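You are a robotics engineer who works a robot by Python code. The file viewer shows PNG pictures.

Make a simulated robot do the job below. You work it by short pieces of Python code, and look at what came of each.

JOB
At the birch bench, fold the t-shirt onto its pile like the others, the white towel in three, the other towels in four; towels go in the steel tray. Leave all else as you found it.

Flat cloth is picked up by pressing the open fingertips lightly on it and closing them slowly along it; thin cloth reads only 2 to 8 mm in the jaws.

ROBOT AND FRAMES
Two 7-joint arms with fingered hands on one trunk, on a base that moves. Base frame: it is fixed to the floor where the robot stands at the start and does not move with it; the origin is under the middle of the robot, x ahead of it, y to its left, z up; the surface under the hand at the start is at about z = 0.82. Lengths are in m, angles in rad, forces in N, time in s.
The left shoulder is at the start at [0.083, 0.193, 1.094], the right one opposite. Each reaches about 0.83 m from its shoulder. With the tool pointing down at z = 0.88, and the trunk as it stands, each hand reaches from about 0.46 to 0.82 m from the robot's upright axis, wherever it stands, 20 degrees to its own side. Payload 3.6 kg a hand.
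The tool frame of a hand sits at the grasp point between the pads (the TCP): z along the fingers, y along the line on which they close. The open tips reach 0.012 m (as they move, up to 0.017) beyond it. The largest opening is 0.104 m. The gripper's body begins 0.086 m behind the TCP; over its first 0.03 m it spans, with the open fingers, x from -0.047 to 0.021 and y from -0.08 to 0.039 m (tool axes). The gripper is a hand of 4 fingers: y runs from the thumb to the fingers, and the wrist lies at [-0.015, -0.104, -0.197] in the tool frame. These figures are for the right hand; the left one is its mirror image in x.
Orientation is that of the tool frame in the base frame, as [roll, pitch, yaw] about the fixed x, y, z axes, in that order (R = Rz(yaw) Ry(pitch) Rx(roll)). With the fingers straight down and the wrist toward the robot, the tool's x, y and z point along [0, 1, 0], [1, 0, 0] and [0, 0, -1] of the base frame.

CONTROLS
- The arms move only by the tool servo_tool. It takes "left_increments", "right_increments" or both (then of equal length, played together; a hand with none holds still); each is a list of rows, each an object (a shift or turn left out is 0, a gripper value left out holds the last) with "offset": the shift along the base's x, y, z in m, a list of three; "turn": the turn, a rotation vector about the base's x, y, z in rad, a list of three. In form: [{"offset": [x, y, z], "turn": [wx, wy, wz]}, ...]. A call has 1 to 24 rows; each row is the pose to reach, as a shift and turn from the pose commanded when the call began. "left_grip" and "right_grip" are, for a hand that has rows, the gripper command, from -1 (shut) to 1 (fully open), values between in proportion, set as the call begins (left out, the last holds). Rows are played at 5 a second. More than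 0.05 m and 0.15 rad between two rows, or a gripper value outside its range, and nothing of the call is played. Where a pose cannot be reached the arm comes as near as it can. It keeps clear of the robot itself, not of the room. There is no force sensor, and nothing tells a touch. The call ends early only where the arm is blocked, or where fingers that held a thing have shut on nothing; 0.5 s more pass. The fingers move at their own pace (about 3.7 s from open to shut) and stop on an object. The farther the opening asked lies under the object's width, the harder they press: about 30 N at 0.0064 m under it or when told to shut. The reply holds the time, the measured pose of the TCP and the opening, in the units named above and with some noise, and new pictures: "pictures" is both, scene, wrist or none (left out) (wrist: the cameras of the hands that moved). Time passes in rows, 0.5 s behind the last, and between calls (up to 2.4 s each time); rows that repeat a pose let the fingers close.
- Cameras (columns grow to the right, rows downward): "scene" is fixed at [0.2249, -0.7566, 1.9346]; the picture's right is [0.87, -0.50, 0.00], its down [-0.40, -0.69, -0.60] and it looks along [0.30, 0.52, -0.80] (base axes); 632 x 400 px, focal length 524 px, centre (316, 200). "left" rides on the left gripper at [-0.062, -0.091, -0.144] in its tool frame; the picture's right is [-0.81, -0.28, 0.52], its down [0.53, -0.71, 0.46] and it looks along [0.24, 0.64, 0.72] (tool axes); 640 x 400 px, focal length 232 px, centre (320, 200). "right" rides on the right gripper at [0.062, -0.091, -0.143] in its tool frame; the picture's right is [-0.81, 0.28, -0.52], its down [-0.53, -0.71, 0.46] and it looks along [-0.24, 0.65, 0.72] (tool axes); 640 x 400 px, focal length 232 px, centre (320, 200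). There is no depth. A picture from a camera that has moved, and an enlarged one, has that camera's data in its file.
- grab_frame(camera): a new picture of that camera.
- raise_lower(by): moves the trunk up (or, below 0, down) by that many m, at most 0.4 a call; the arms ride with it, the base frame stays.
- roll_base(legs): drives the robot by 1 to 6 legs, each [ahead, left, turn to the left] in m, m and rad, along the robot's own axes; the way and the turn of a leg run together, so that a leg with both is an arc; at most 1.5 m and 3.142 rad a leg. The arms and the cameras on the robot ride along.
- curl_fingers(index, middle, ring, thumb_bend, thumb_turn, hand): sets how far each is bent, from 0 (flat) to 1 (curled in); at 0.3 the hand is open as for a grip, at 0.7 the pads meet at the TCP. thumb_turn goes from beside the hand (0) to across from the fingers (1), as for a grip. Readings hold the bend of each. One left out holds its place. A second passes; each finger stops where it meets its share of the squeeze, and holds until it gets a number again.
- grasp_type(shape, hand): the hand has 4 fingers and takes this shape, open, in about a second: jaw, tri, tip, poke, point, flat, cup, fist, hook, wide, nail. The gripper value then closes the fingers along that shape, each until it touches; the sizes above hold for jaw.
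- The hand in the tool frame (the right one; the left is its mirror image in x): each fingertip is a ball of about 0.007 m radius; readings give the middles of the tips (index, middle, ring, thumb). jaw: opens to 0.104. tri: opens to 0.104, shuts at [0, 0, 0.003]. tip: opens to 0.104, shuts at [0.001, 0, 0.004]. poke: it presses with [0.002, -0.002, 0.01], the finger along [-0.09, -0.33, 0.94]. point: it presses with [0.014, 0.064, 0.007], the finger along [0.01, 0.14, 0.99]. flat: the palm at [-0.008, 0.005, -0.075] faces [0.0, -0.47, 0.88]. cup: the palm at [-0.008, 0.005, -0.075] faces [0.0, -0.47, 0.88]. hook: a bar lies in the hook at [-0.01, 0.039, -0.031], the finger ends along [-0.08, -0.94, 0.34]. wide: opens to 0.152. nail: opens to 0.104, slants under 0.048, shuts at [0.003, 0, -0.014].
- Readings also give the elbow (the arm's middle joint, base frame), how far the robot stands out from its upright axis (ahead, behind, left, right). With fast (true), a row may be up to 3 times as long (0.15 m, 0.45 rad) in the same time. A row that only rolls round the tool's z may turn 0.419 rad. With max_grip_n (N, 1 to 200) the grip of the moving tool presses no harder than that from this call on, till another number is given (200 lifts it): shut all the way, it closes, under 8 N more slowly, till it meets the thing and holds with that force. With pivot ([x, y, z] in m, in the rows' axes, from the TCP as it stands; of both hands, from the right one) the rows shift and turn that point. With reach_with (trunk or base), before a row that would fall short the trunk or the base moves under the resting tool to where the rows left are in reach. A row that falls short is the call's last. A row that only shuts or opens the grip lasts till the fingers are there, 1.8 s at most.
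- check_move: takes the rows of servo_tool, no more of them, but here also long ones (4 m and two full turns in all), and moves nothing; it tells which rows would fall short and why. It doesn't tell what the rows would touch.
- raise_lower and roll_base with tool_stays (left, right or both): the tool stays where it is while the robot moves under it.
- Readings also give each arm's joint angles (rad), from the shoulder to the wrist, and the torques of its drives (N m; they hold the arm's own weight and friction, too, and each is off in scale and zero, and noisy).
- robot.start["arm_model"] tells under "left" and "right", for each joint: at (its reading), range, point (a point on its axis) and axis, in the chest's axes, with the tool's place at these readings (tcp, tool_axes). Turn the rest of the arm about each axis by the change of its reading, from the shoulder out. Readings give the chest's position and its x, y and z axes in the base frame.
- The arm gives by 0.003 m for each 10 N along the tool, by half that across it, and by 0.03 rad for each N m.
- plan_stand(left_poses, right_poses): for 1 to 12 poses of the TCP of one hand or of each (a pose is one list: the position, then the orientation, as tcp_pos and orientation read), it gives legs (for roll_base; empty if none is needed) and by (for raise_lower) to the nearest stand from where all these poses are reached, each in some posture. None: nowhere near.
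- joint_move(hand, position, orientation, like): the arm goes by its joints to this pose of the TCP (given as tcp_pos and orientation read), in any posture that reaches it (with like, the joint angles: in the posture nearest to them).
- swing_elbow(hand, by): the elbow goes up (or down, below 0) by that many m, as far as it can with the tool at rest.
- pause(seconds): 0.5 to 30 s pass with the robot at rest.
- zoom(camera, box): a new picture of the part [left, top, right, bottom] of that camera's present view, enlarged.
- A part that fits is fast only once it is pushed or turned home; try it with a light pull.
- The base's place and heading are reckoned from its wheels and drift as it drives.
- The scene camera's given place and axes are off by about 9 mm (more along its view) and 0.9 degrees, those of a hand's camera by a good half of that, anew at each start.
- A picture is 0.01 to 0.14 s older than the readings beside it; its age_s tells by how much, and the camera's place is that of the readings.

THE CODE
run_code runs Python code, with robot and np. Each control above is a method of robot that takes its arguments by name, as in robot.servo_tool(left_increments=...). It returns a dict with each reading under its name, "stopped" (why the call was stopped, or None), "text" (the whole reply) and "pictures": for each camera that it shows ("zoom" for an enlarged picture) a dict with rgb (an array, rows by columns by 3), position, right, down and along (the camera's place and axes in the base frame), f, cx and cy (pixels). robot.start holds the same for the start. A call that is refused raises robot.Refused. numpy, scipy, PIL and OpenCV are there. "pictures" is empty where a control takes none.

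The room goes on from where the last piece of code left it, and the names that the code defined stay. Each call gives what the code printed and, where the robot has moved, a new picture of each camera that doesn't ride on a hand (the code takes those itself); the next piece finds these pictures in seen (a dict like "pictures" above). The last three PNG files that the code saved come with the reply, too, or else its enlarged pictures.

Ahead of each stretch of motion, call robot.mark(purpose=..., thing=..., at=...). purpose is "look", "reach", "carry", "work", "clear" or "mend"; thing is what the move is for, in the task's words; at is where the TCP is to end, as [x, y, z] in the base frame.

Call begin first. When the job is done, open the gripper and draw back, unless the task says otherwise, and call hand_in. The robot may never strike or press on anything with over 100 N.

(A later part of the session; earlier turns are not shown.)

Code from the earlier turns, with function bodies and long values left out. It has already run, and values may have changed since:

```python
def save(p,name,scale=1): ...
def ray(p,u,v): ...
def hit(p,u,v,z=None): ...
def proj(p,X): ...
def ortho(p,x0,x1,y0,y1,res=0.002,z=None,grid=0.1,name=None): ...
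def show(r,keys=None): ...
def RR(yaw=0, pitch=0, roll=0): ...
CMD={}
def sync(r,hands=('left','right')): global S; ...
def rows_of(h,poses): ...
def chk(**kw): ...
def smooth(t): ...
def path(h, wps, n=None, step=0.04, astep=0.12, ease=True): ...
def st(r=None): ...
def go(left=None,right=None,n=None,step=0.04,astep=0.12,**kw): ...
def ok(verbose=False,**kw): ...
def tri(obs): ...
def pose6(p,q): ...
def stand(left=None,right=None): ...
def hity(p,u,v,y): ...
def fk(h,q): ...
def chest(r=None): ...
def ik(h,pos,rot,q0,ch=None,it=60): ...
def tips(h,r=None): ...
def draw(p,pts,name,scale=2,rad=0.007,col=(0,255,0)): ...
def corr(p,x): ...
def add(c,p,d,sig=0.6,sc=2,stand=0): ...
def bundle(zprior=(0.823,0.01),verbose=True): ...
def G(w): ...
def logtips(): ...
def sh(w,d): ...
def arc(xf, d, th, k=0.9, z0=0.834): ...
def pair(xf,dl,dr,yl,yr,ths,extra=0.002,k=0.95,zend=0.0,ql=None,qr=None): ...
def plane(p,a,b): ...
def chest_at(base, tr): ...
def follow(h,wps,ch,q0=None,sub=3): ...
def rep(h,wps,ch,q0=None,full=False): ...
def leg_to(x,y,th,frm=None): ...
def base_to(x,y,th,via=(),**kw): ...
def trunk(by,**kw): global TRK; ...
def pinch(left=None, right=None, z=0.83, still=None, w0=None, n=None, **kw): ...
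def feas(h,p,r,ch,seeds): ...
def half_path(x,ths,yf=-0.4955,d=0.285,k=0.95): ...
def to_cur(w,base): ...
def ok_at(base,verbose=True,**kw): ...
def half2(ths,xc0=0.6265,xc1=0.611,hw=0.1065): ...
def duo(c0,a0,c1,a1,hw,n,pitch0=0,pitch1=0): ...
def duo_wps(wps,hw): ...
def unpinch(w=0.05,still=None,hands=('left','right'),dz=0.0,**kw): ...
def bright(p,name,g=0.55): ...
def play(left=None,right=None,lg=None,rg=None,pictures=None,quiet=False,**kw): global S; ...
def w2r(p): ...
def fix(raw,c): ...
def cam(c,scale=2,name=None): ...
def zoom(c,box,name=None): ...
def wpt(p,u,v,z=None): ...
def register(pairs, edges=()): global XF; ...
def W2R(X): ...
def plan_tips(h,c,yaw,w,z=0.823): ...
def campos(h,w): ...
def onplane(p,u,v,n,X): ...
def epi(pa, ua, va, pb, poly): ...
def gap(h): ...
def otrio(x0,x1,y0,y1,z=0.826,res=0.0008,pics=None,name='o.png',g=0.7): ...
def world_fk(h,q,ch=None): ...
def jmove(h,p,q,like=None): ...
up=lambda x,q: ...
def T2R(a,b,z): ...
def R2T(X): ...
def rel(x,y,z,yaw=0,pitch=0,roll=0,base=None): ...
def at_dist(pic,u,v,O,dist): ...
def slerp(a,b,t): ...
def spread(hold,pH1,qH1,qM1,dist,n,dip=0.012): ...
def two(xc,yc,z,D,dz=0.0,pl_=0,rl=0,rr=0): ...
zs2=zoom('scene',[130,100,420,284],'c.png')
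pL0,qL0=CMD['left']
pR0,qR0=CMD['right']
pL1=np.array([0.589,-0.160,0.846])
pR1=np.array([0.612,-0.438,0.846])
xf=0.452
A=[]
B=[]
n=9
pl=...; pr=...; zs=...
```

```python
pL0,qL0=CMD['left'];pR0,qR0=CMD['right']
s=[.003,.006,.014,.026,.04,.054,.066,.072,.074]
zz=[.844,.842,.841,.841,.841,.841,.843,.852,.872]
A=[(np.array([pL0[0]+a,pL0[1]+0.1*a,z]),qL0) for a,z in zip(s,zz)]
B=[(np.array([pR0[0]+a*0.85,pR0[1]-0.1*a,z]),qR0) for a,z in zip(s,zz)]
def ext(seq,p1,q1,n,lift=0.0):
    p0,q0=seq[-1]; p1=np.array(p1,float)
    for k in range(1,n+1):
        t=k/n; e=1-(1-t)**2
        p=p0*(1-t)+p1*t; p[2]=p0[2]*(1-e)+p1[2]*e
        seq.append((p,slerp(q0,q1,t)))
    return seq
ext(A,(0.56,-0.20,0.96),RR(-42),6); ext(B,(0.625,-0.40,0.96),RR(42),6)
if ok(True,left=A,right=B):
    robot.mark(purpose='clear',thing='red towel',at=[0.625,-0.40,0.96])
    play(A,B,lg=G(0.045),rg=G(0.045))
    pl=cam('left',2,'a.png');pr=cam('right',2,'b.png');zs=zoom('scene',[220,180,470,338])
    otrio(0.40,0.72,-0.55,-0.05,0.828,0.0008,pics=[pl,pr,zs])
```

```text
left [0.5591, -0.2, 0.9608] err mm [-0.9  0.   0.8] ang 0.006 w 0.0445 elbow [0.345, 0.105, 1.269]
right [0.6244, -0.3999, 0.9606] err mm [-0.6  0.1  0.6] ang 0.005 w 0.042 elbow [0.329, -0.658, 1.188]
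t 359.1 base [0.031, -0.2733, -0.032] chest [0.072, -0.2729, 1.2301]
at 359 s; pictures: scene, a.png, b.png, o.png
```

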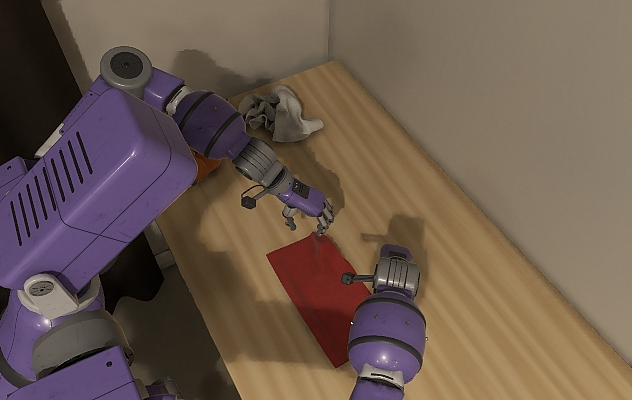

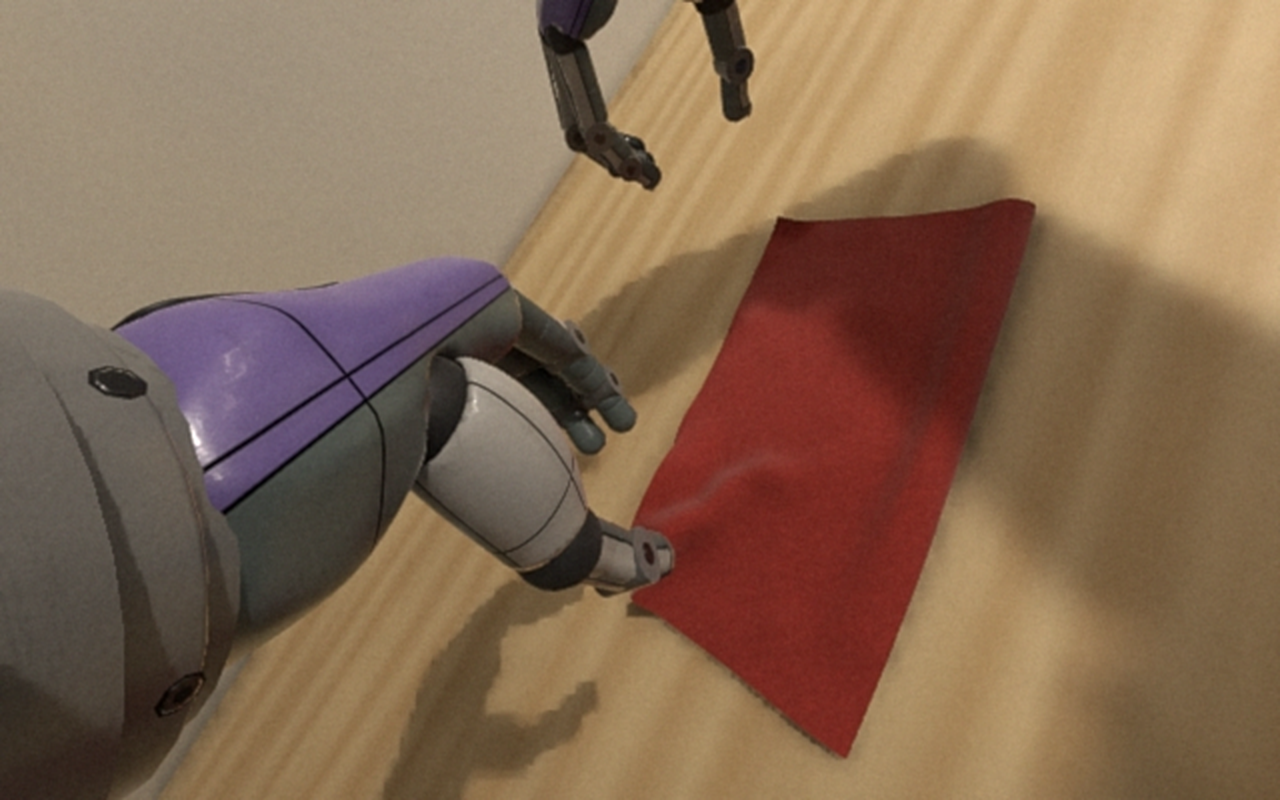

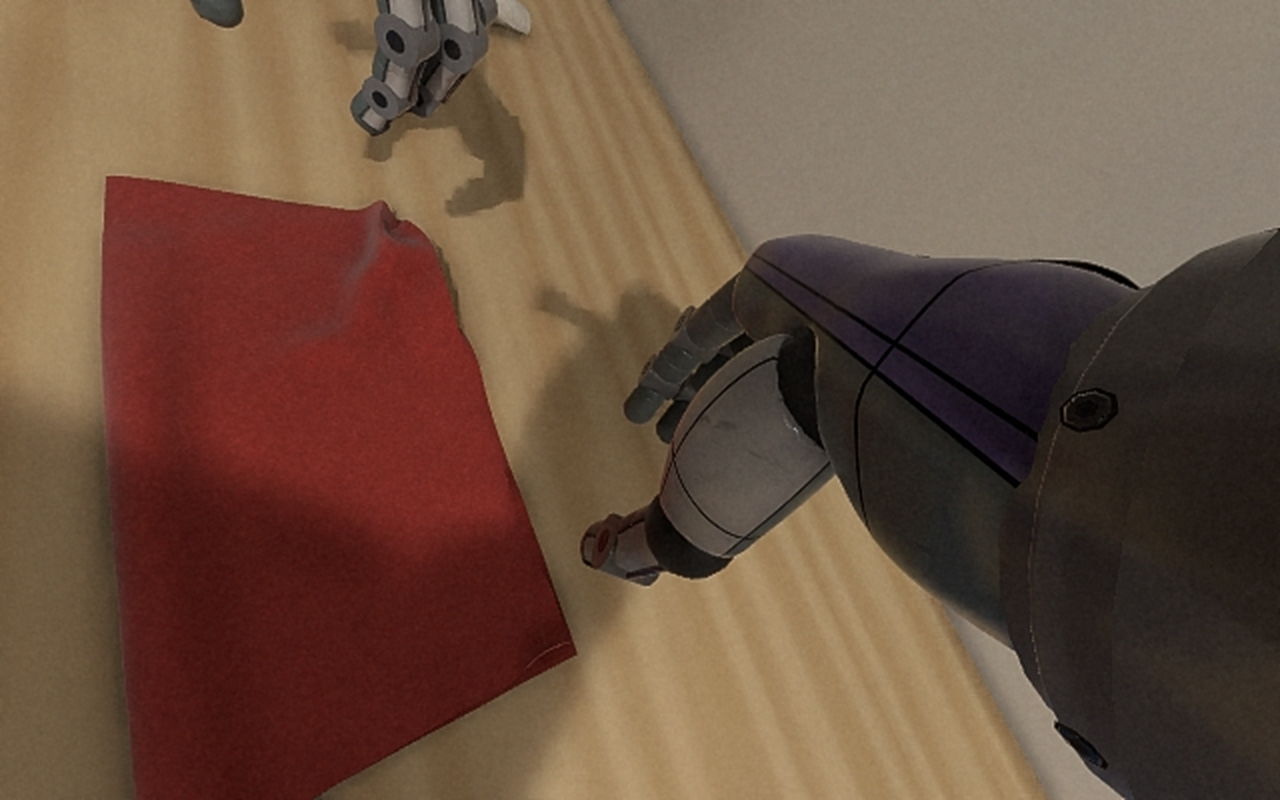

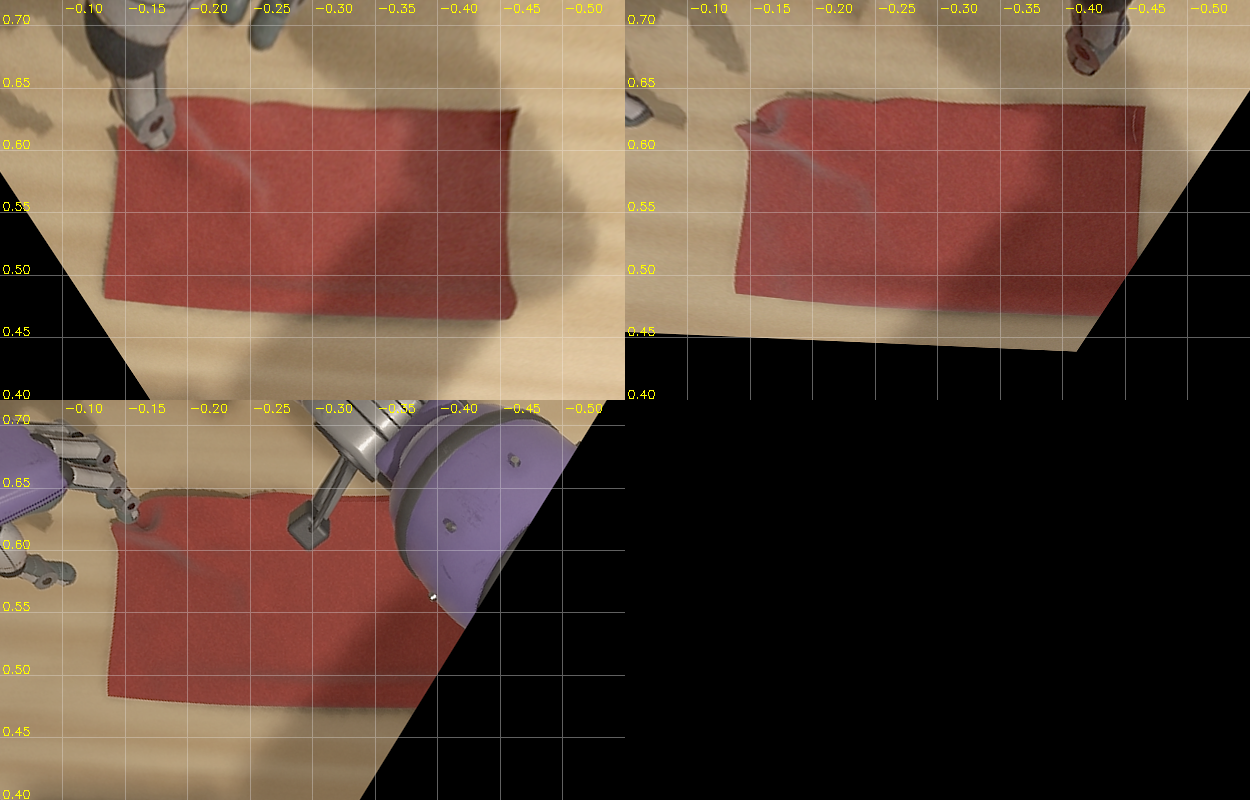

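```python
z1=zoom('right',[150,70,260,140]); bright(z1,'a.png',0.6)
z2=zoom('scene',[295,215,365,260]); bright(z2,'b.png',0.6)
z3=zoom('left',[280,240,390,320]); bright(z3,'c.png',0.6)
```

```text
at 359 s; pictures: a.png, b.png, c.png
```

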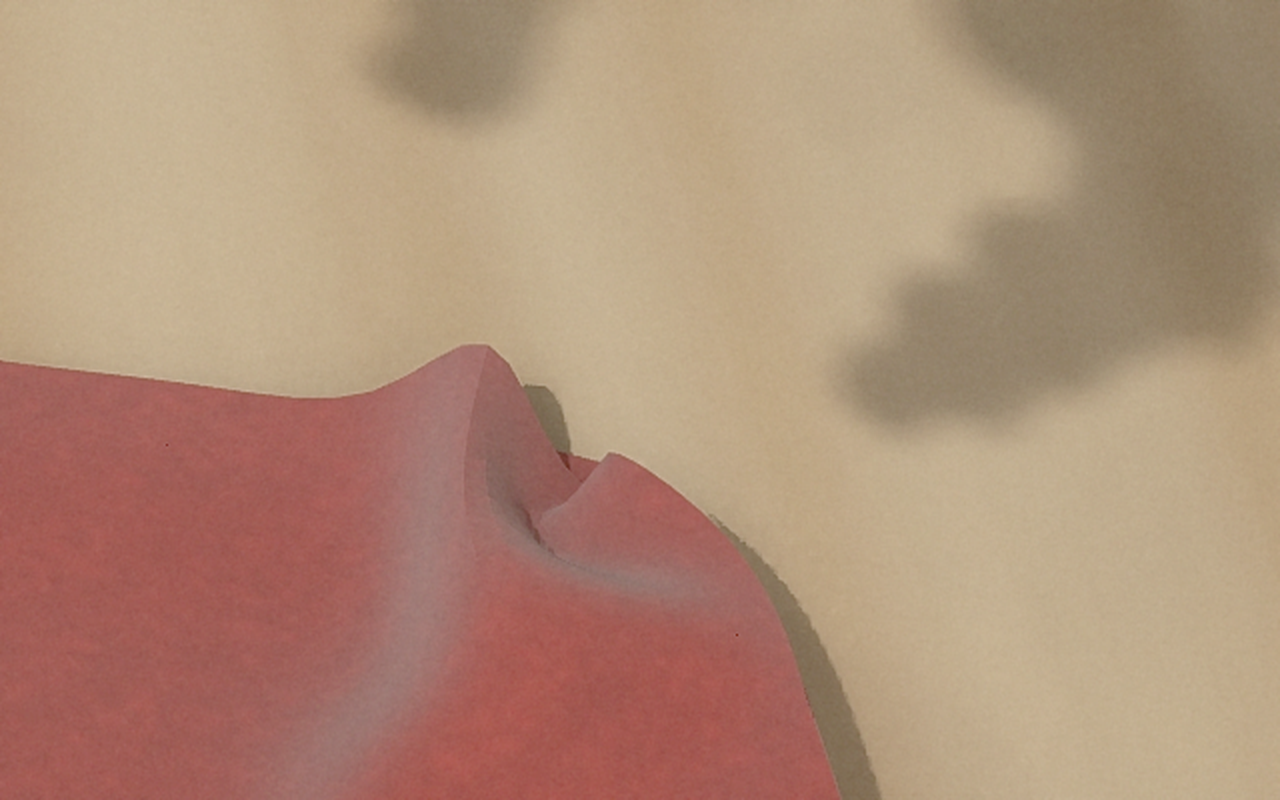

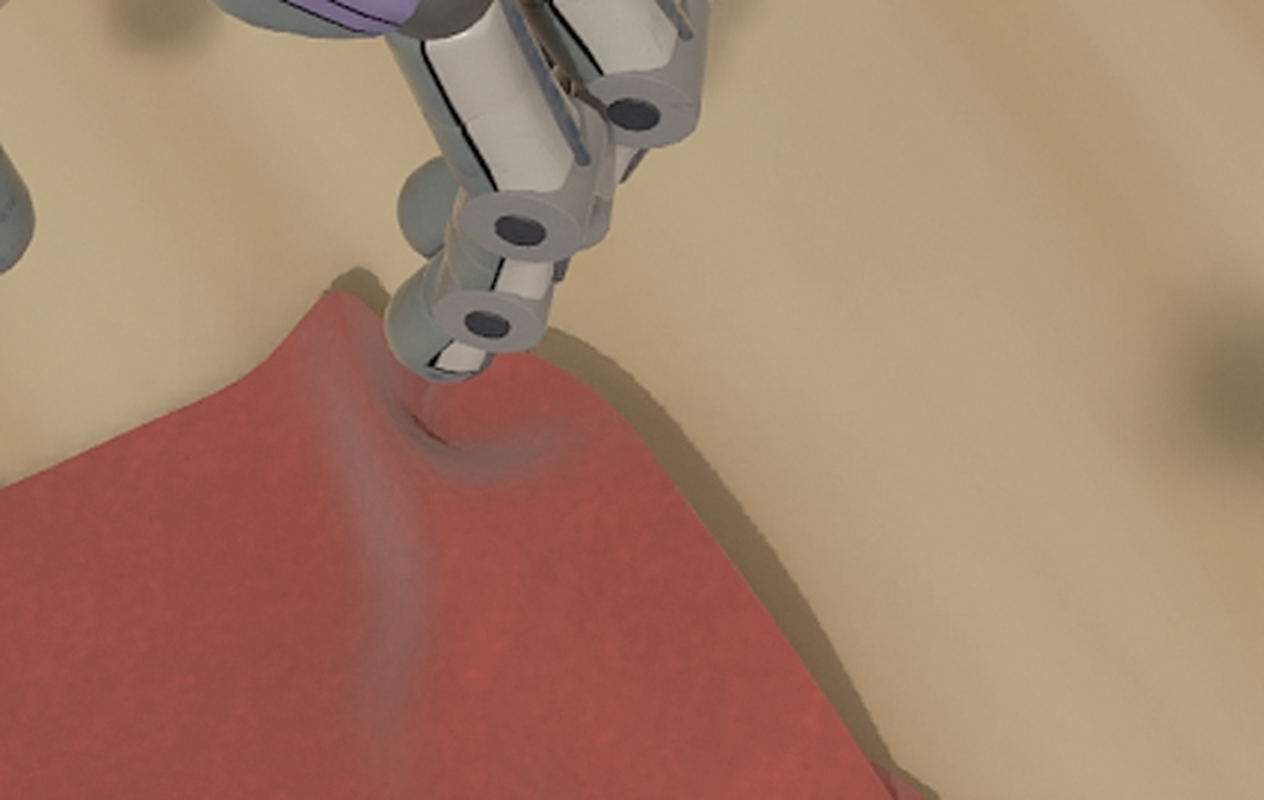

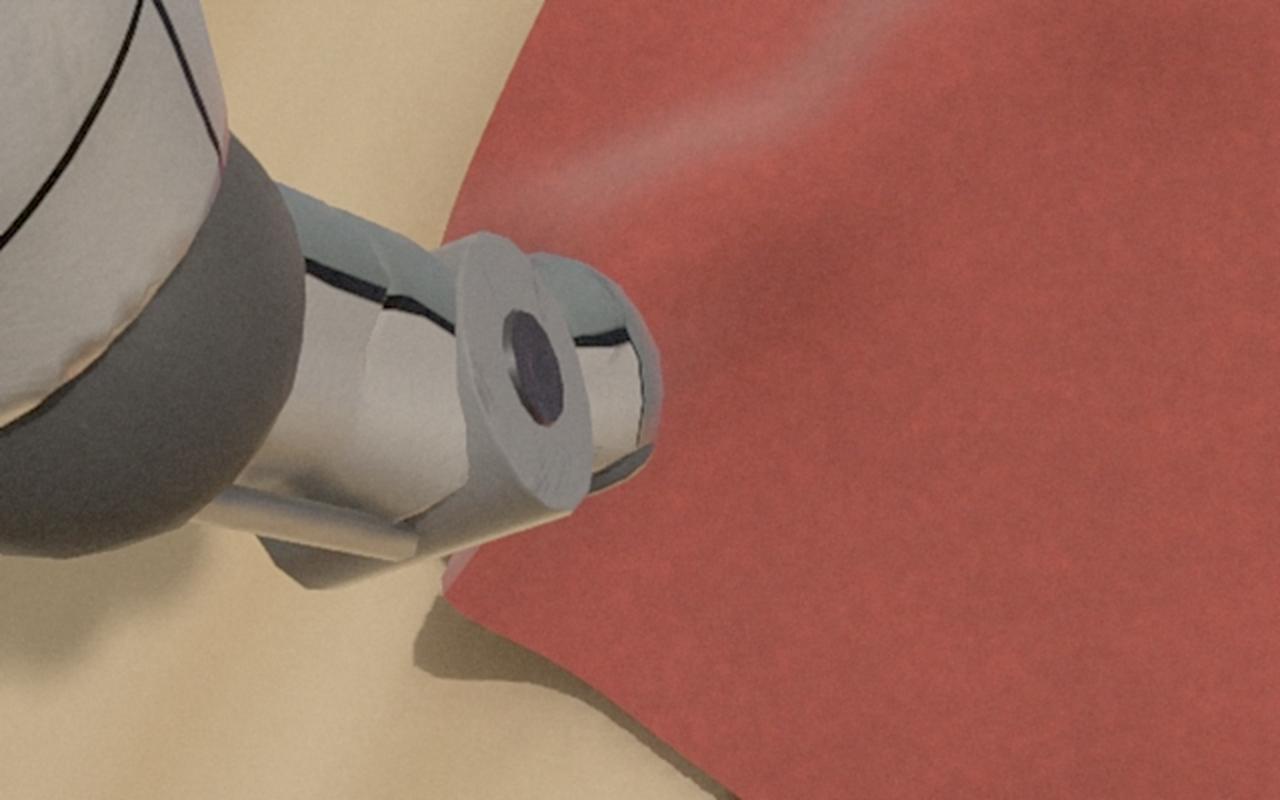

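```python
gL=np.array([0.493,-0.309,0.833]);gR=np.array([0.613,-0.314,0.833])
def glide(h,p1,q1,n,zpow=2.0,xyfrac=0.8):
    p0,q0=CMD[h];p1=np.array(p1,float);o=[]
    for k in range(1,n+1):
        t=k/n; a=min(1,t/xyfrac); p=p0*(1-a)+p1*a; e=t**zpow; p[2]=p0[2]*(1-e)+p1[2]*e
        o.append((p,slerp(q0,q1,a)))
    return o
A=glide('left',gL+[0,0,0.012],RR(-92),9,1.4,0.89)+[(gL,RR(-92))]
B=glide('right',gR+[0,0,0.012],RR(88),9,1.4,0.89)+[(gR,RR(88))]
if ok(True,left=A,right=B):
    robot.mark(purpose='reach',thing='red towel',at=[float(x) for x in gL])
    r=play(A,B)
    if not r.get('bad'):
        r=pinch(True,True,z=0.830,max_grip_n=15)
        print(gap('left'),gap('right'))
    pl=cam('left',2,'a.png');pr=cam('right',2,'b.png')
```

```text
left [0.4926, -0.3094, 0.8336] err mm [-0.4 -0.4  0.6] ang 0.003 w 0.0445 elbow [0.386, 0.022, 1.158]
right [0.6124, -0.3135, 0.8341] err mm [-0.6  0.5  1.1] ang 0.006 w 0.0425 elbow [0.367, -0.531, 1.107]
t 361.4 base [0.031, -0.2733, -0.032] chest [0.0719, -0.273, 1.2304]
left [0.4937, -0.3093, 0.8341] err mm [ 0.7 -0.3  4.1] ang 0.007 w 0.0 elbow [0.386, 0.022, 1.158]
right [0.6131, -0.3126, 0.8345] err mm [0.1 1.4 4.5] ang 0.007 w 0.0 elbow [0.367, -0.53, 1.107]
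t 364.0 base [0.031, -0.2733, -0.032] chest [0.0711, -0.2726, 1.2304]
[0.0161 0.0185 0.0149 0.0142] [0.0163 0.0213 0.015  0.0174]
at 364 s; pictures: scene, a.png, b.png
```

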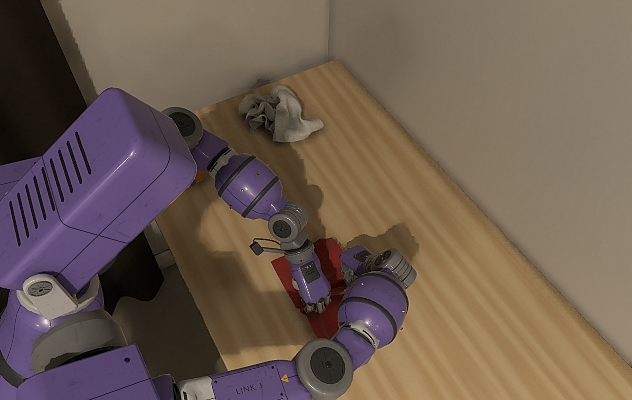

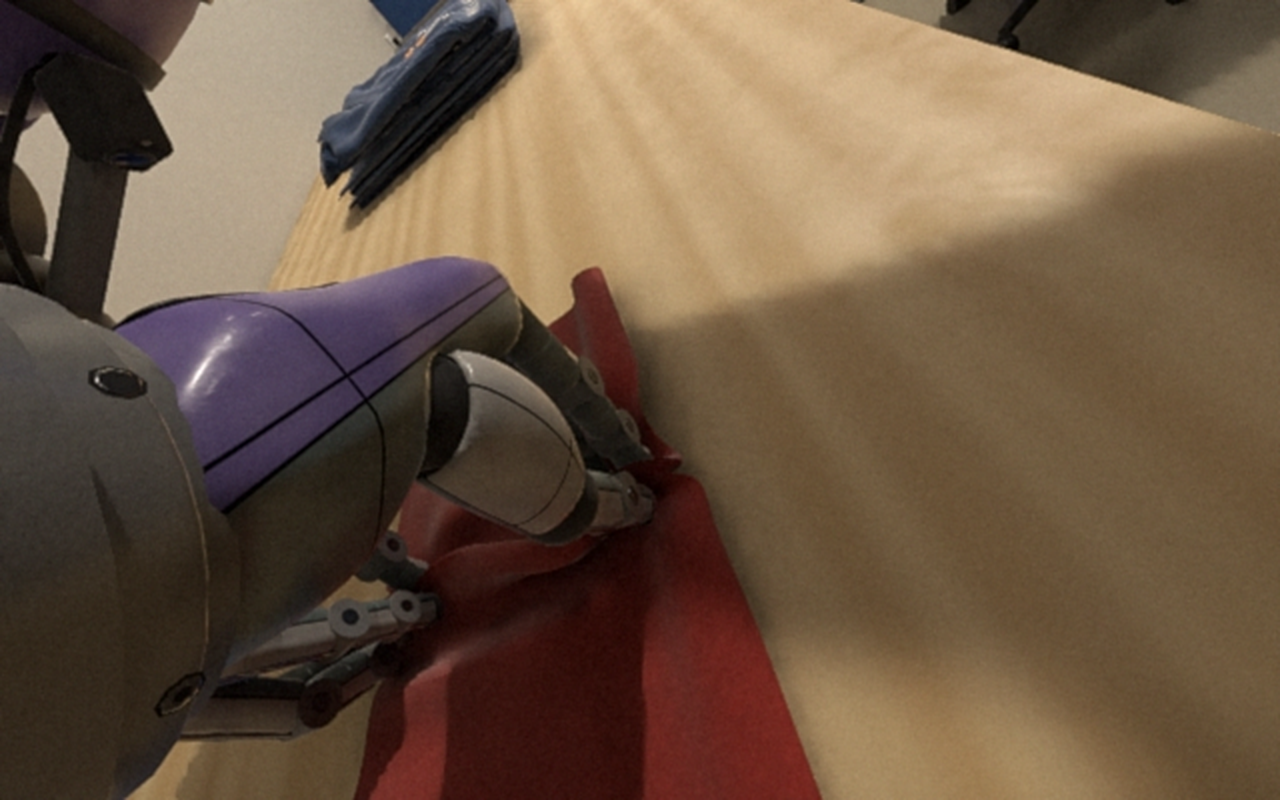

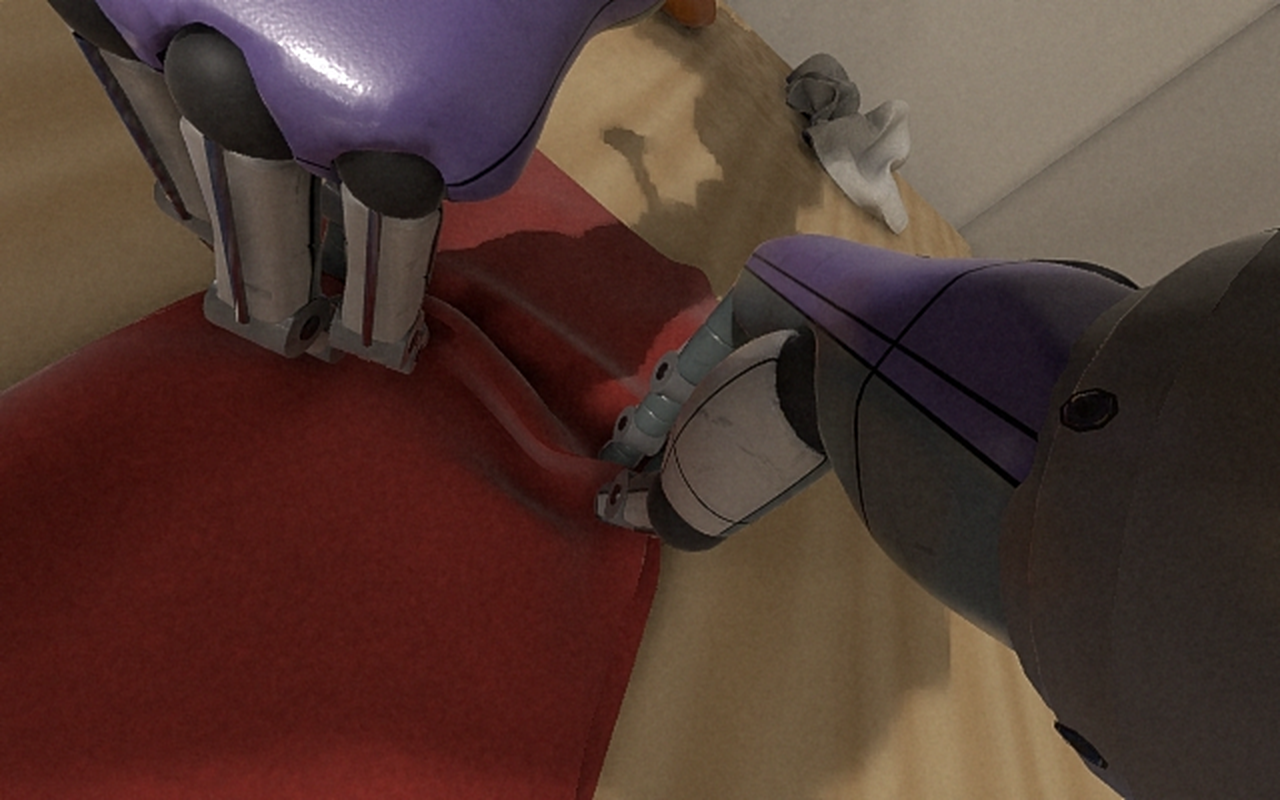

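```python
pL0,qL0=CMD['left'];pR0,qR0=CMD['right']
zz=[0.842,0.858,0.88,0.905,0.93]
A=[(np.r_[pL0[:2],z],qL0) for z in zz];B=[(np.r_[pR0[:2],z],qR0) for z in zz]
if ok(True,left=A,right=B):
    robot.mark(purpose='carry',thing='red towel',at=[float(x) for x in A[-1][0]])
    r=play(A,B); print(gap('left'),gap('right'))
    pl=cam('left',2,'a.png');pr=cam('right',2,'b.png');zs=zoom('scene',[240,200,440,340],'c.png')
```

```text
left [0.4926, -0.309, 0.9301] err mm [-0.4  0.   0.1] ang 0.004 w 0.0 elbow [0.387, 0.039, 1.22]
right [0.6124, -0.314, 0.9307] err mm [-0.6  0.   0.7] ang 0.006 w 0.0 elbow [0.373, -0.563, 1.155]
t 365.7 base [0.031, -0.2733, -0.032] chest [0.0719, -0.2729, 1.2307]
[0.0161 0.0179 0.0149 0.0144] [0.0156 0.0192 0.0148 0.0147]
at 366 s; pictures: scene, a.png, b.png, c.png
```

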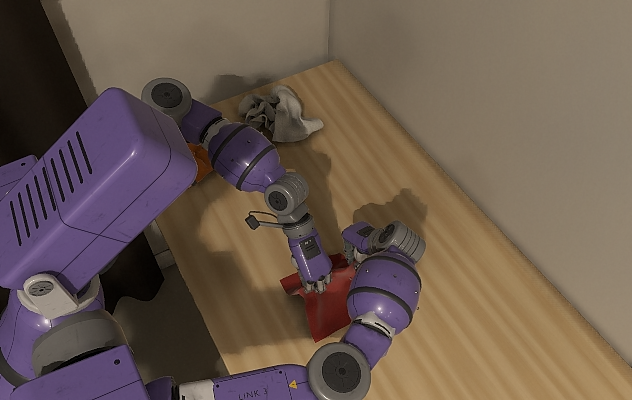

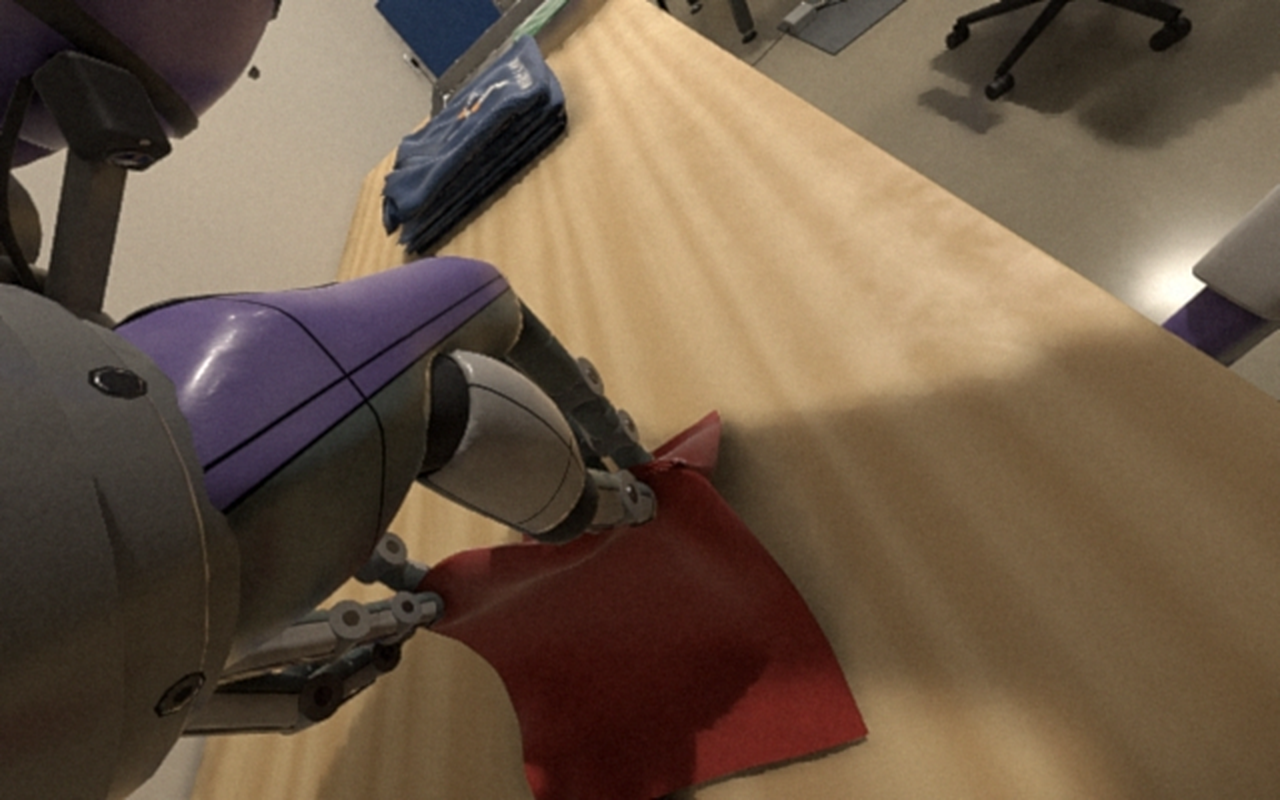

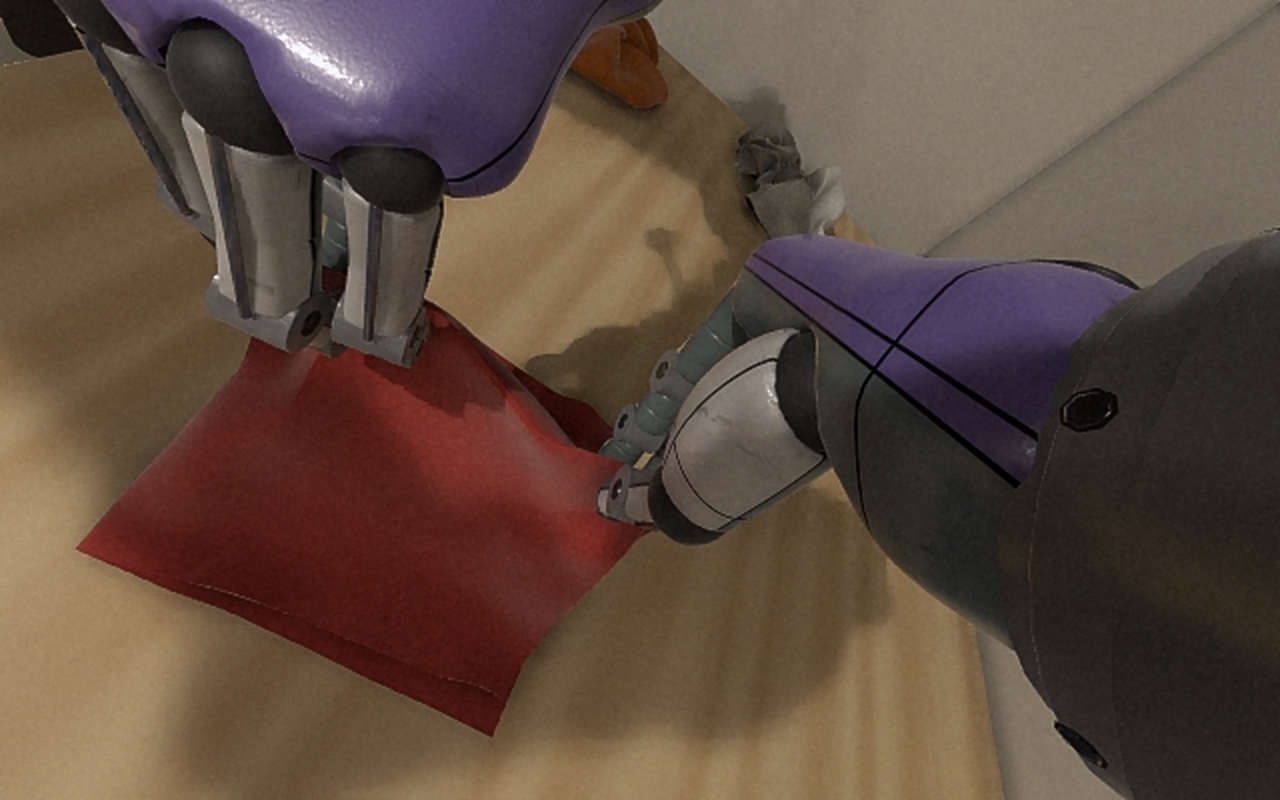

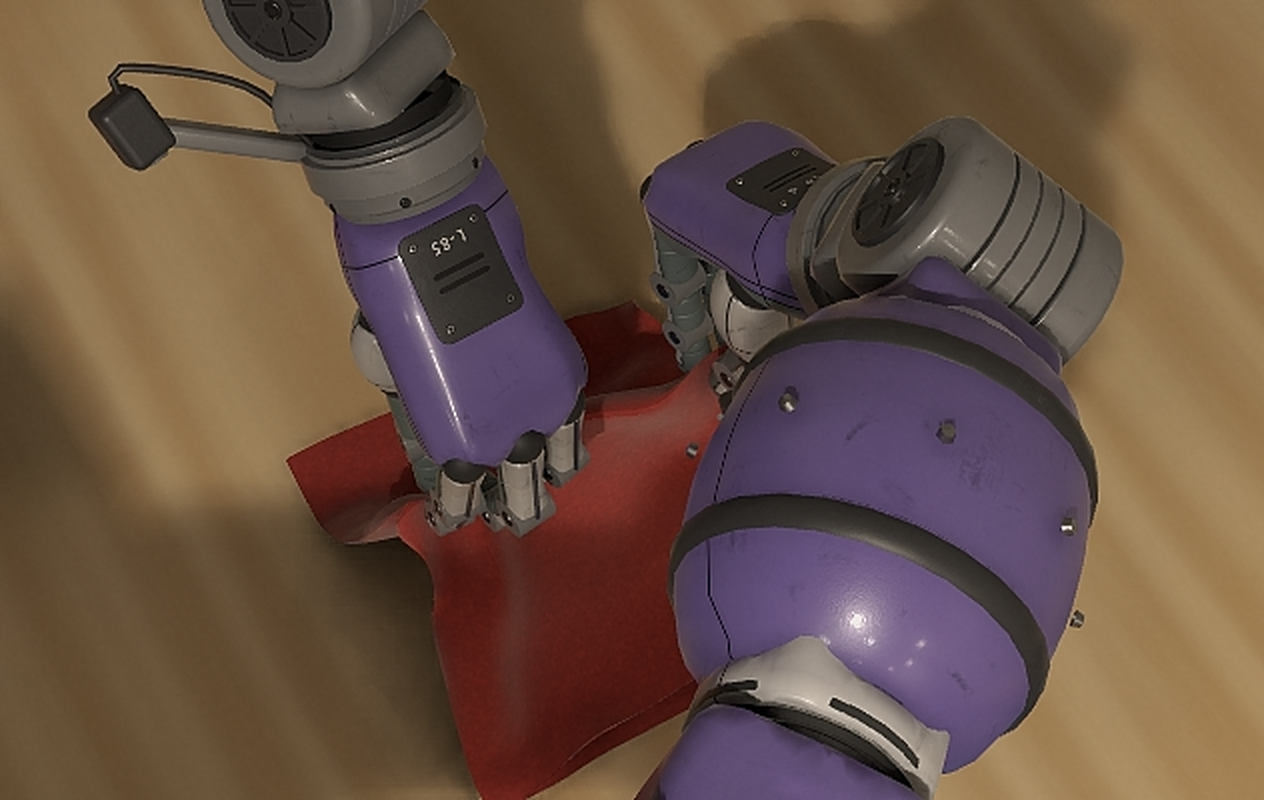

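```python
pL0,qL0=CMD['left'];pR0,qR0=CMD['right']
zz=[0.96,0.995,1.03,1.065,1.095,1.12]
A=[(np.r_[pL0[:2],z],qL0) for z in zz];B=[(np.r_[pR0[:2],z],qR0) for z in zz]
if ok(True,left=A,right=B):
    robot.mark(purpose='carry',thing='red towel',at=[0.33,-1.42,1.12])
    r=play(A,B); print(gap('left'),gap('right'))
    pl=cam('left',2,'a.png');pr=cam('right',2,'b.png');zs=zoom('scene',[220,160,440,340],'c.png')
```

```text
left [0.4928, -0.309, 1.1204] err mm [-0.2  0.   0.4] ang 0.004 w 0.0 elbow [0.37, 0.047, 1.31]
right [0.6123, -0.3141, 1.1202] err mm [-0.7 -0.1  0.2] ang 0.007 w 0.0 elbow [0.381, -0.562, 1.249]
t 367.7 base [0.031, -0.2733, -0.032] chest [0.0722, -0.2729, 1.2294]
[0.0161 0.0179 0.0149 0.0144] [0.0156 0.0192 0.0148 0.0147]
at 369 s; pictures: scene, a.png, b.png, c.png
```

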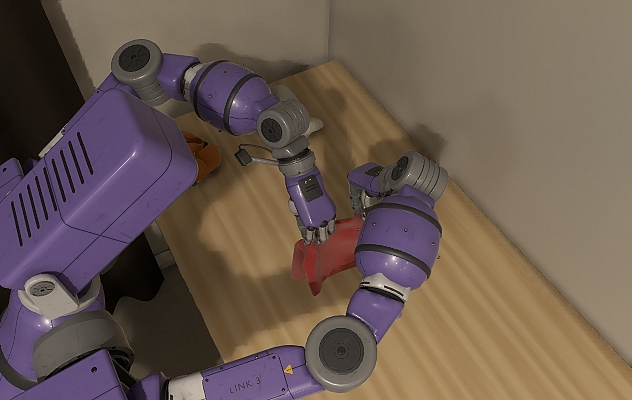

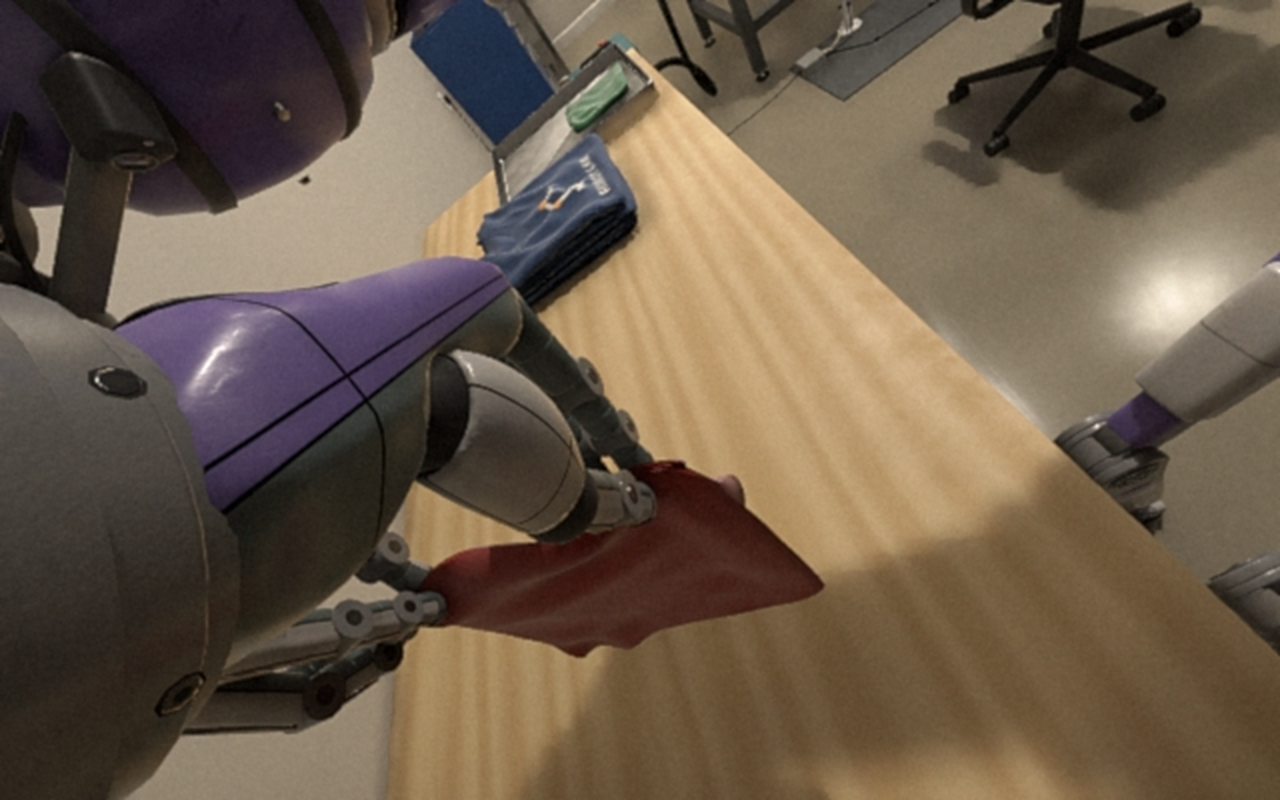

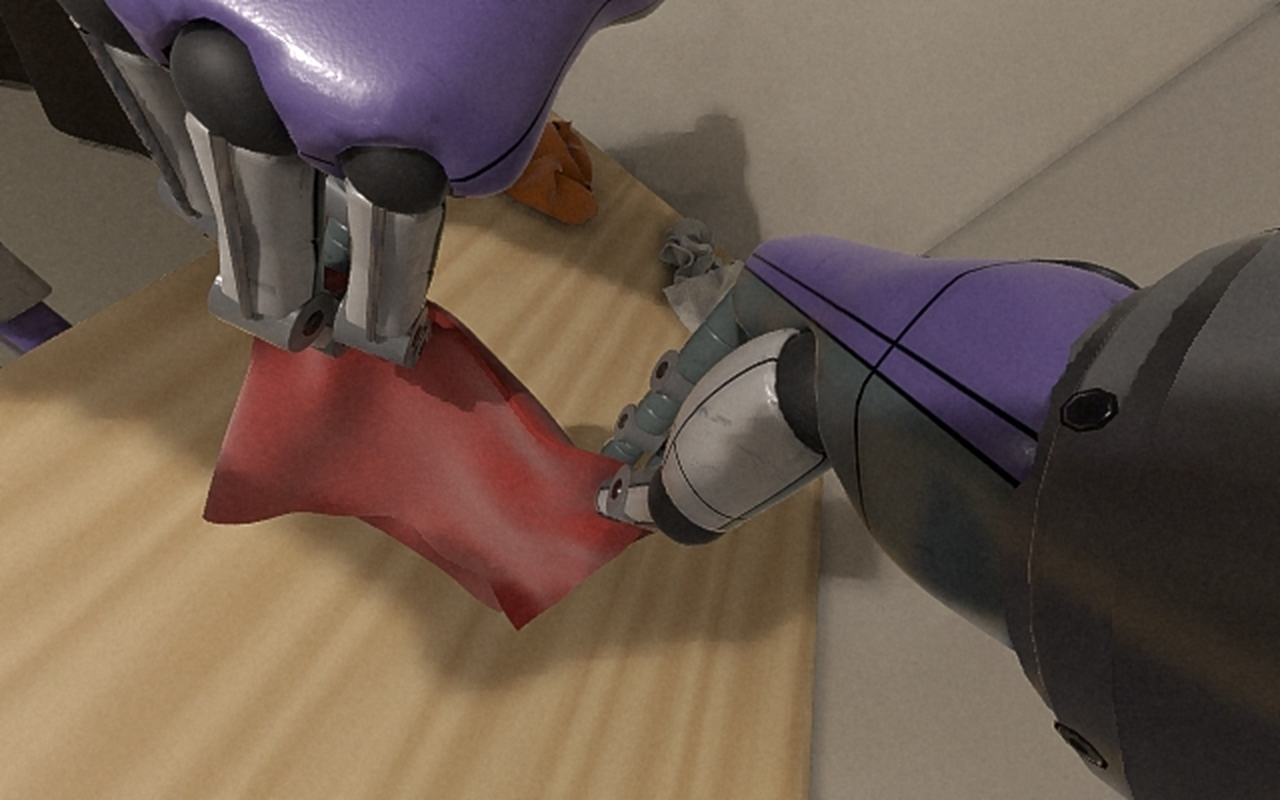

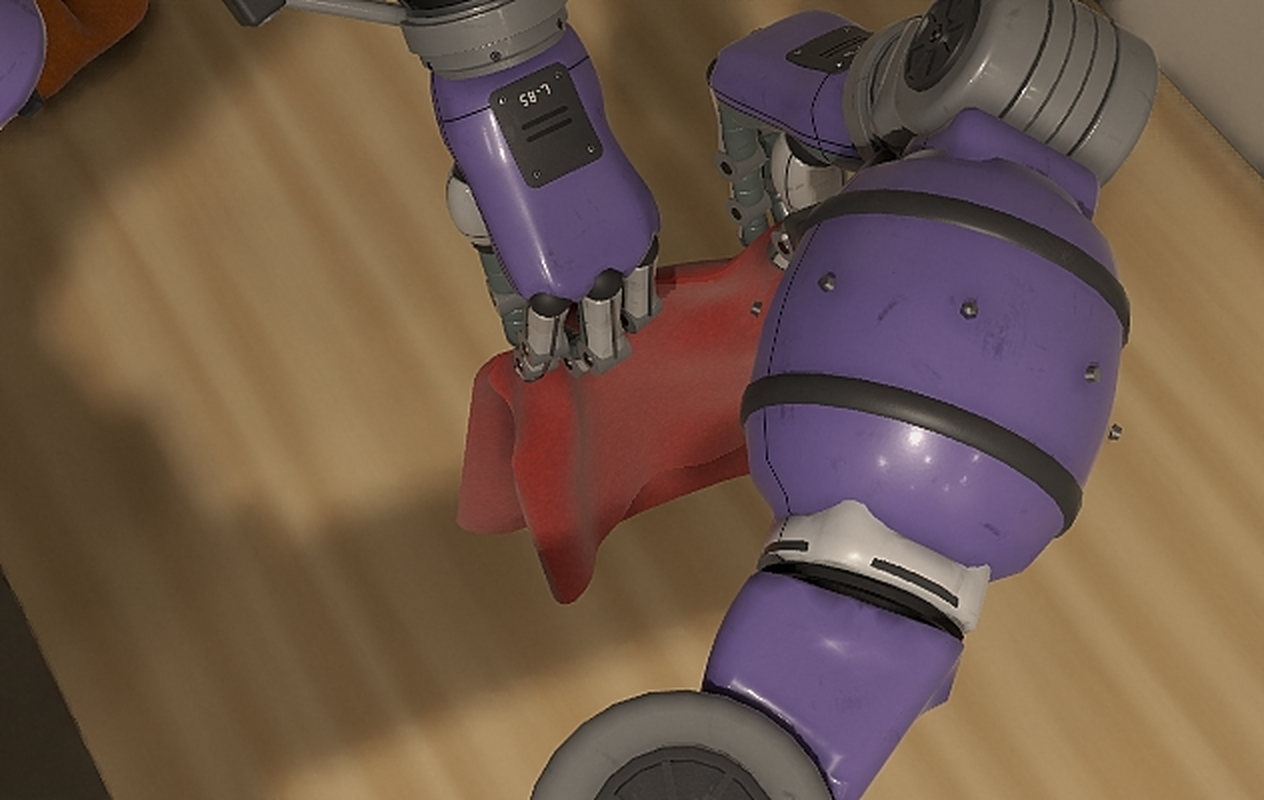

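```python
robot.mark(purpose='carry',thing='red towel',at=[0.35,-1.40,1.12])
r=base_to(-0.100,-1.36,-0.03)
pl=cam('left',2,'a.png');pr=cam('right',2,'b.png')
otrio(0.18,0.75,-1.72,-1.15,0.86,0.001,pics=[pl,pr])
```

```text
left [0.3637, -1.4048, 1.1205] err mm [0. 0. 0.] ang 0.000 w 0.0 elbow [0.236, -1.051, 1.31]
right [0.4836, -1.408, 1.1202] err mm [0. 0. 0.] ang 0.000 w 0.0 elbow [0.256, -1.66, 1.249]
t 379.2 base [-0.0953, -1.3758, -0.02] chest [-0.0572, -1.3746, 1.2295]
took 11.5
at 380 s; pictures: scene, a.png, b.png, o.png
```

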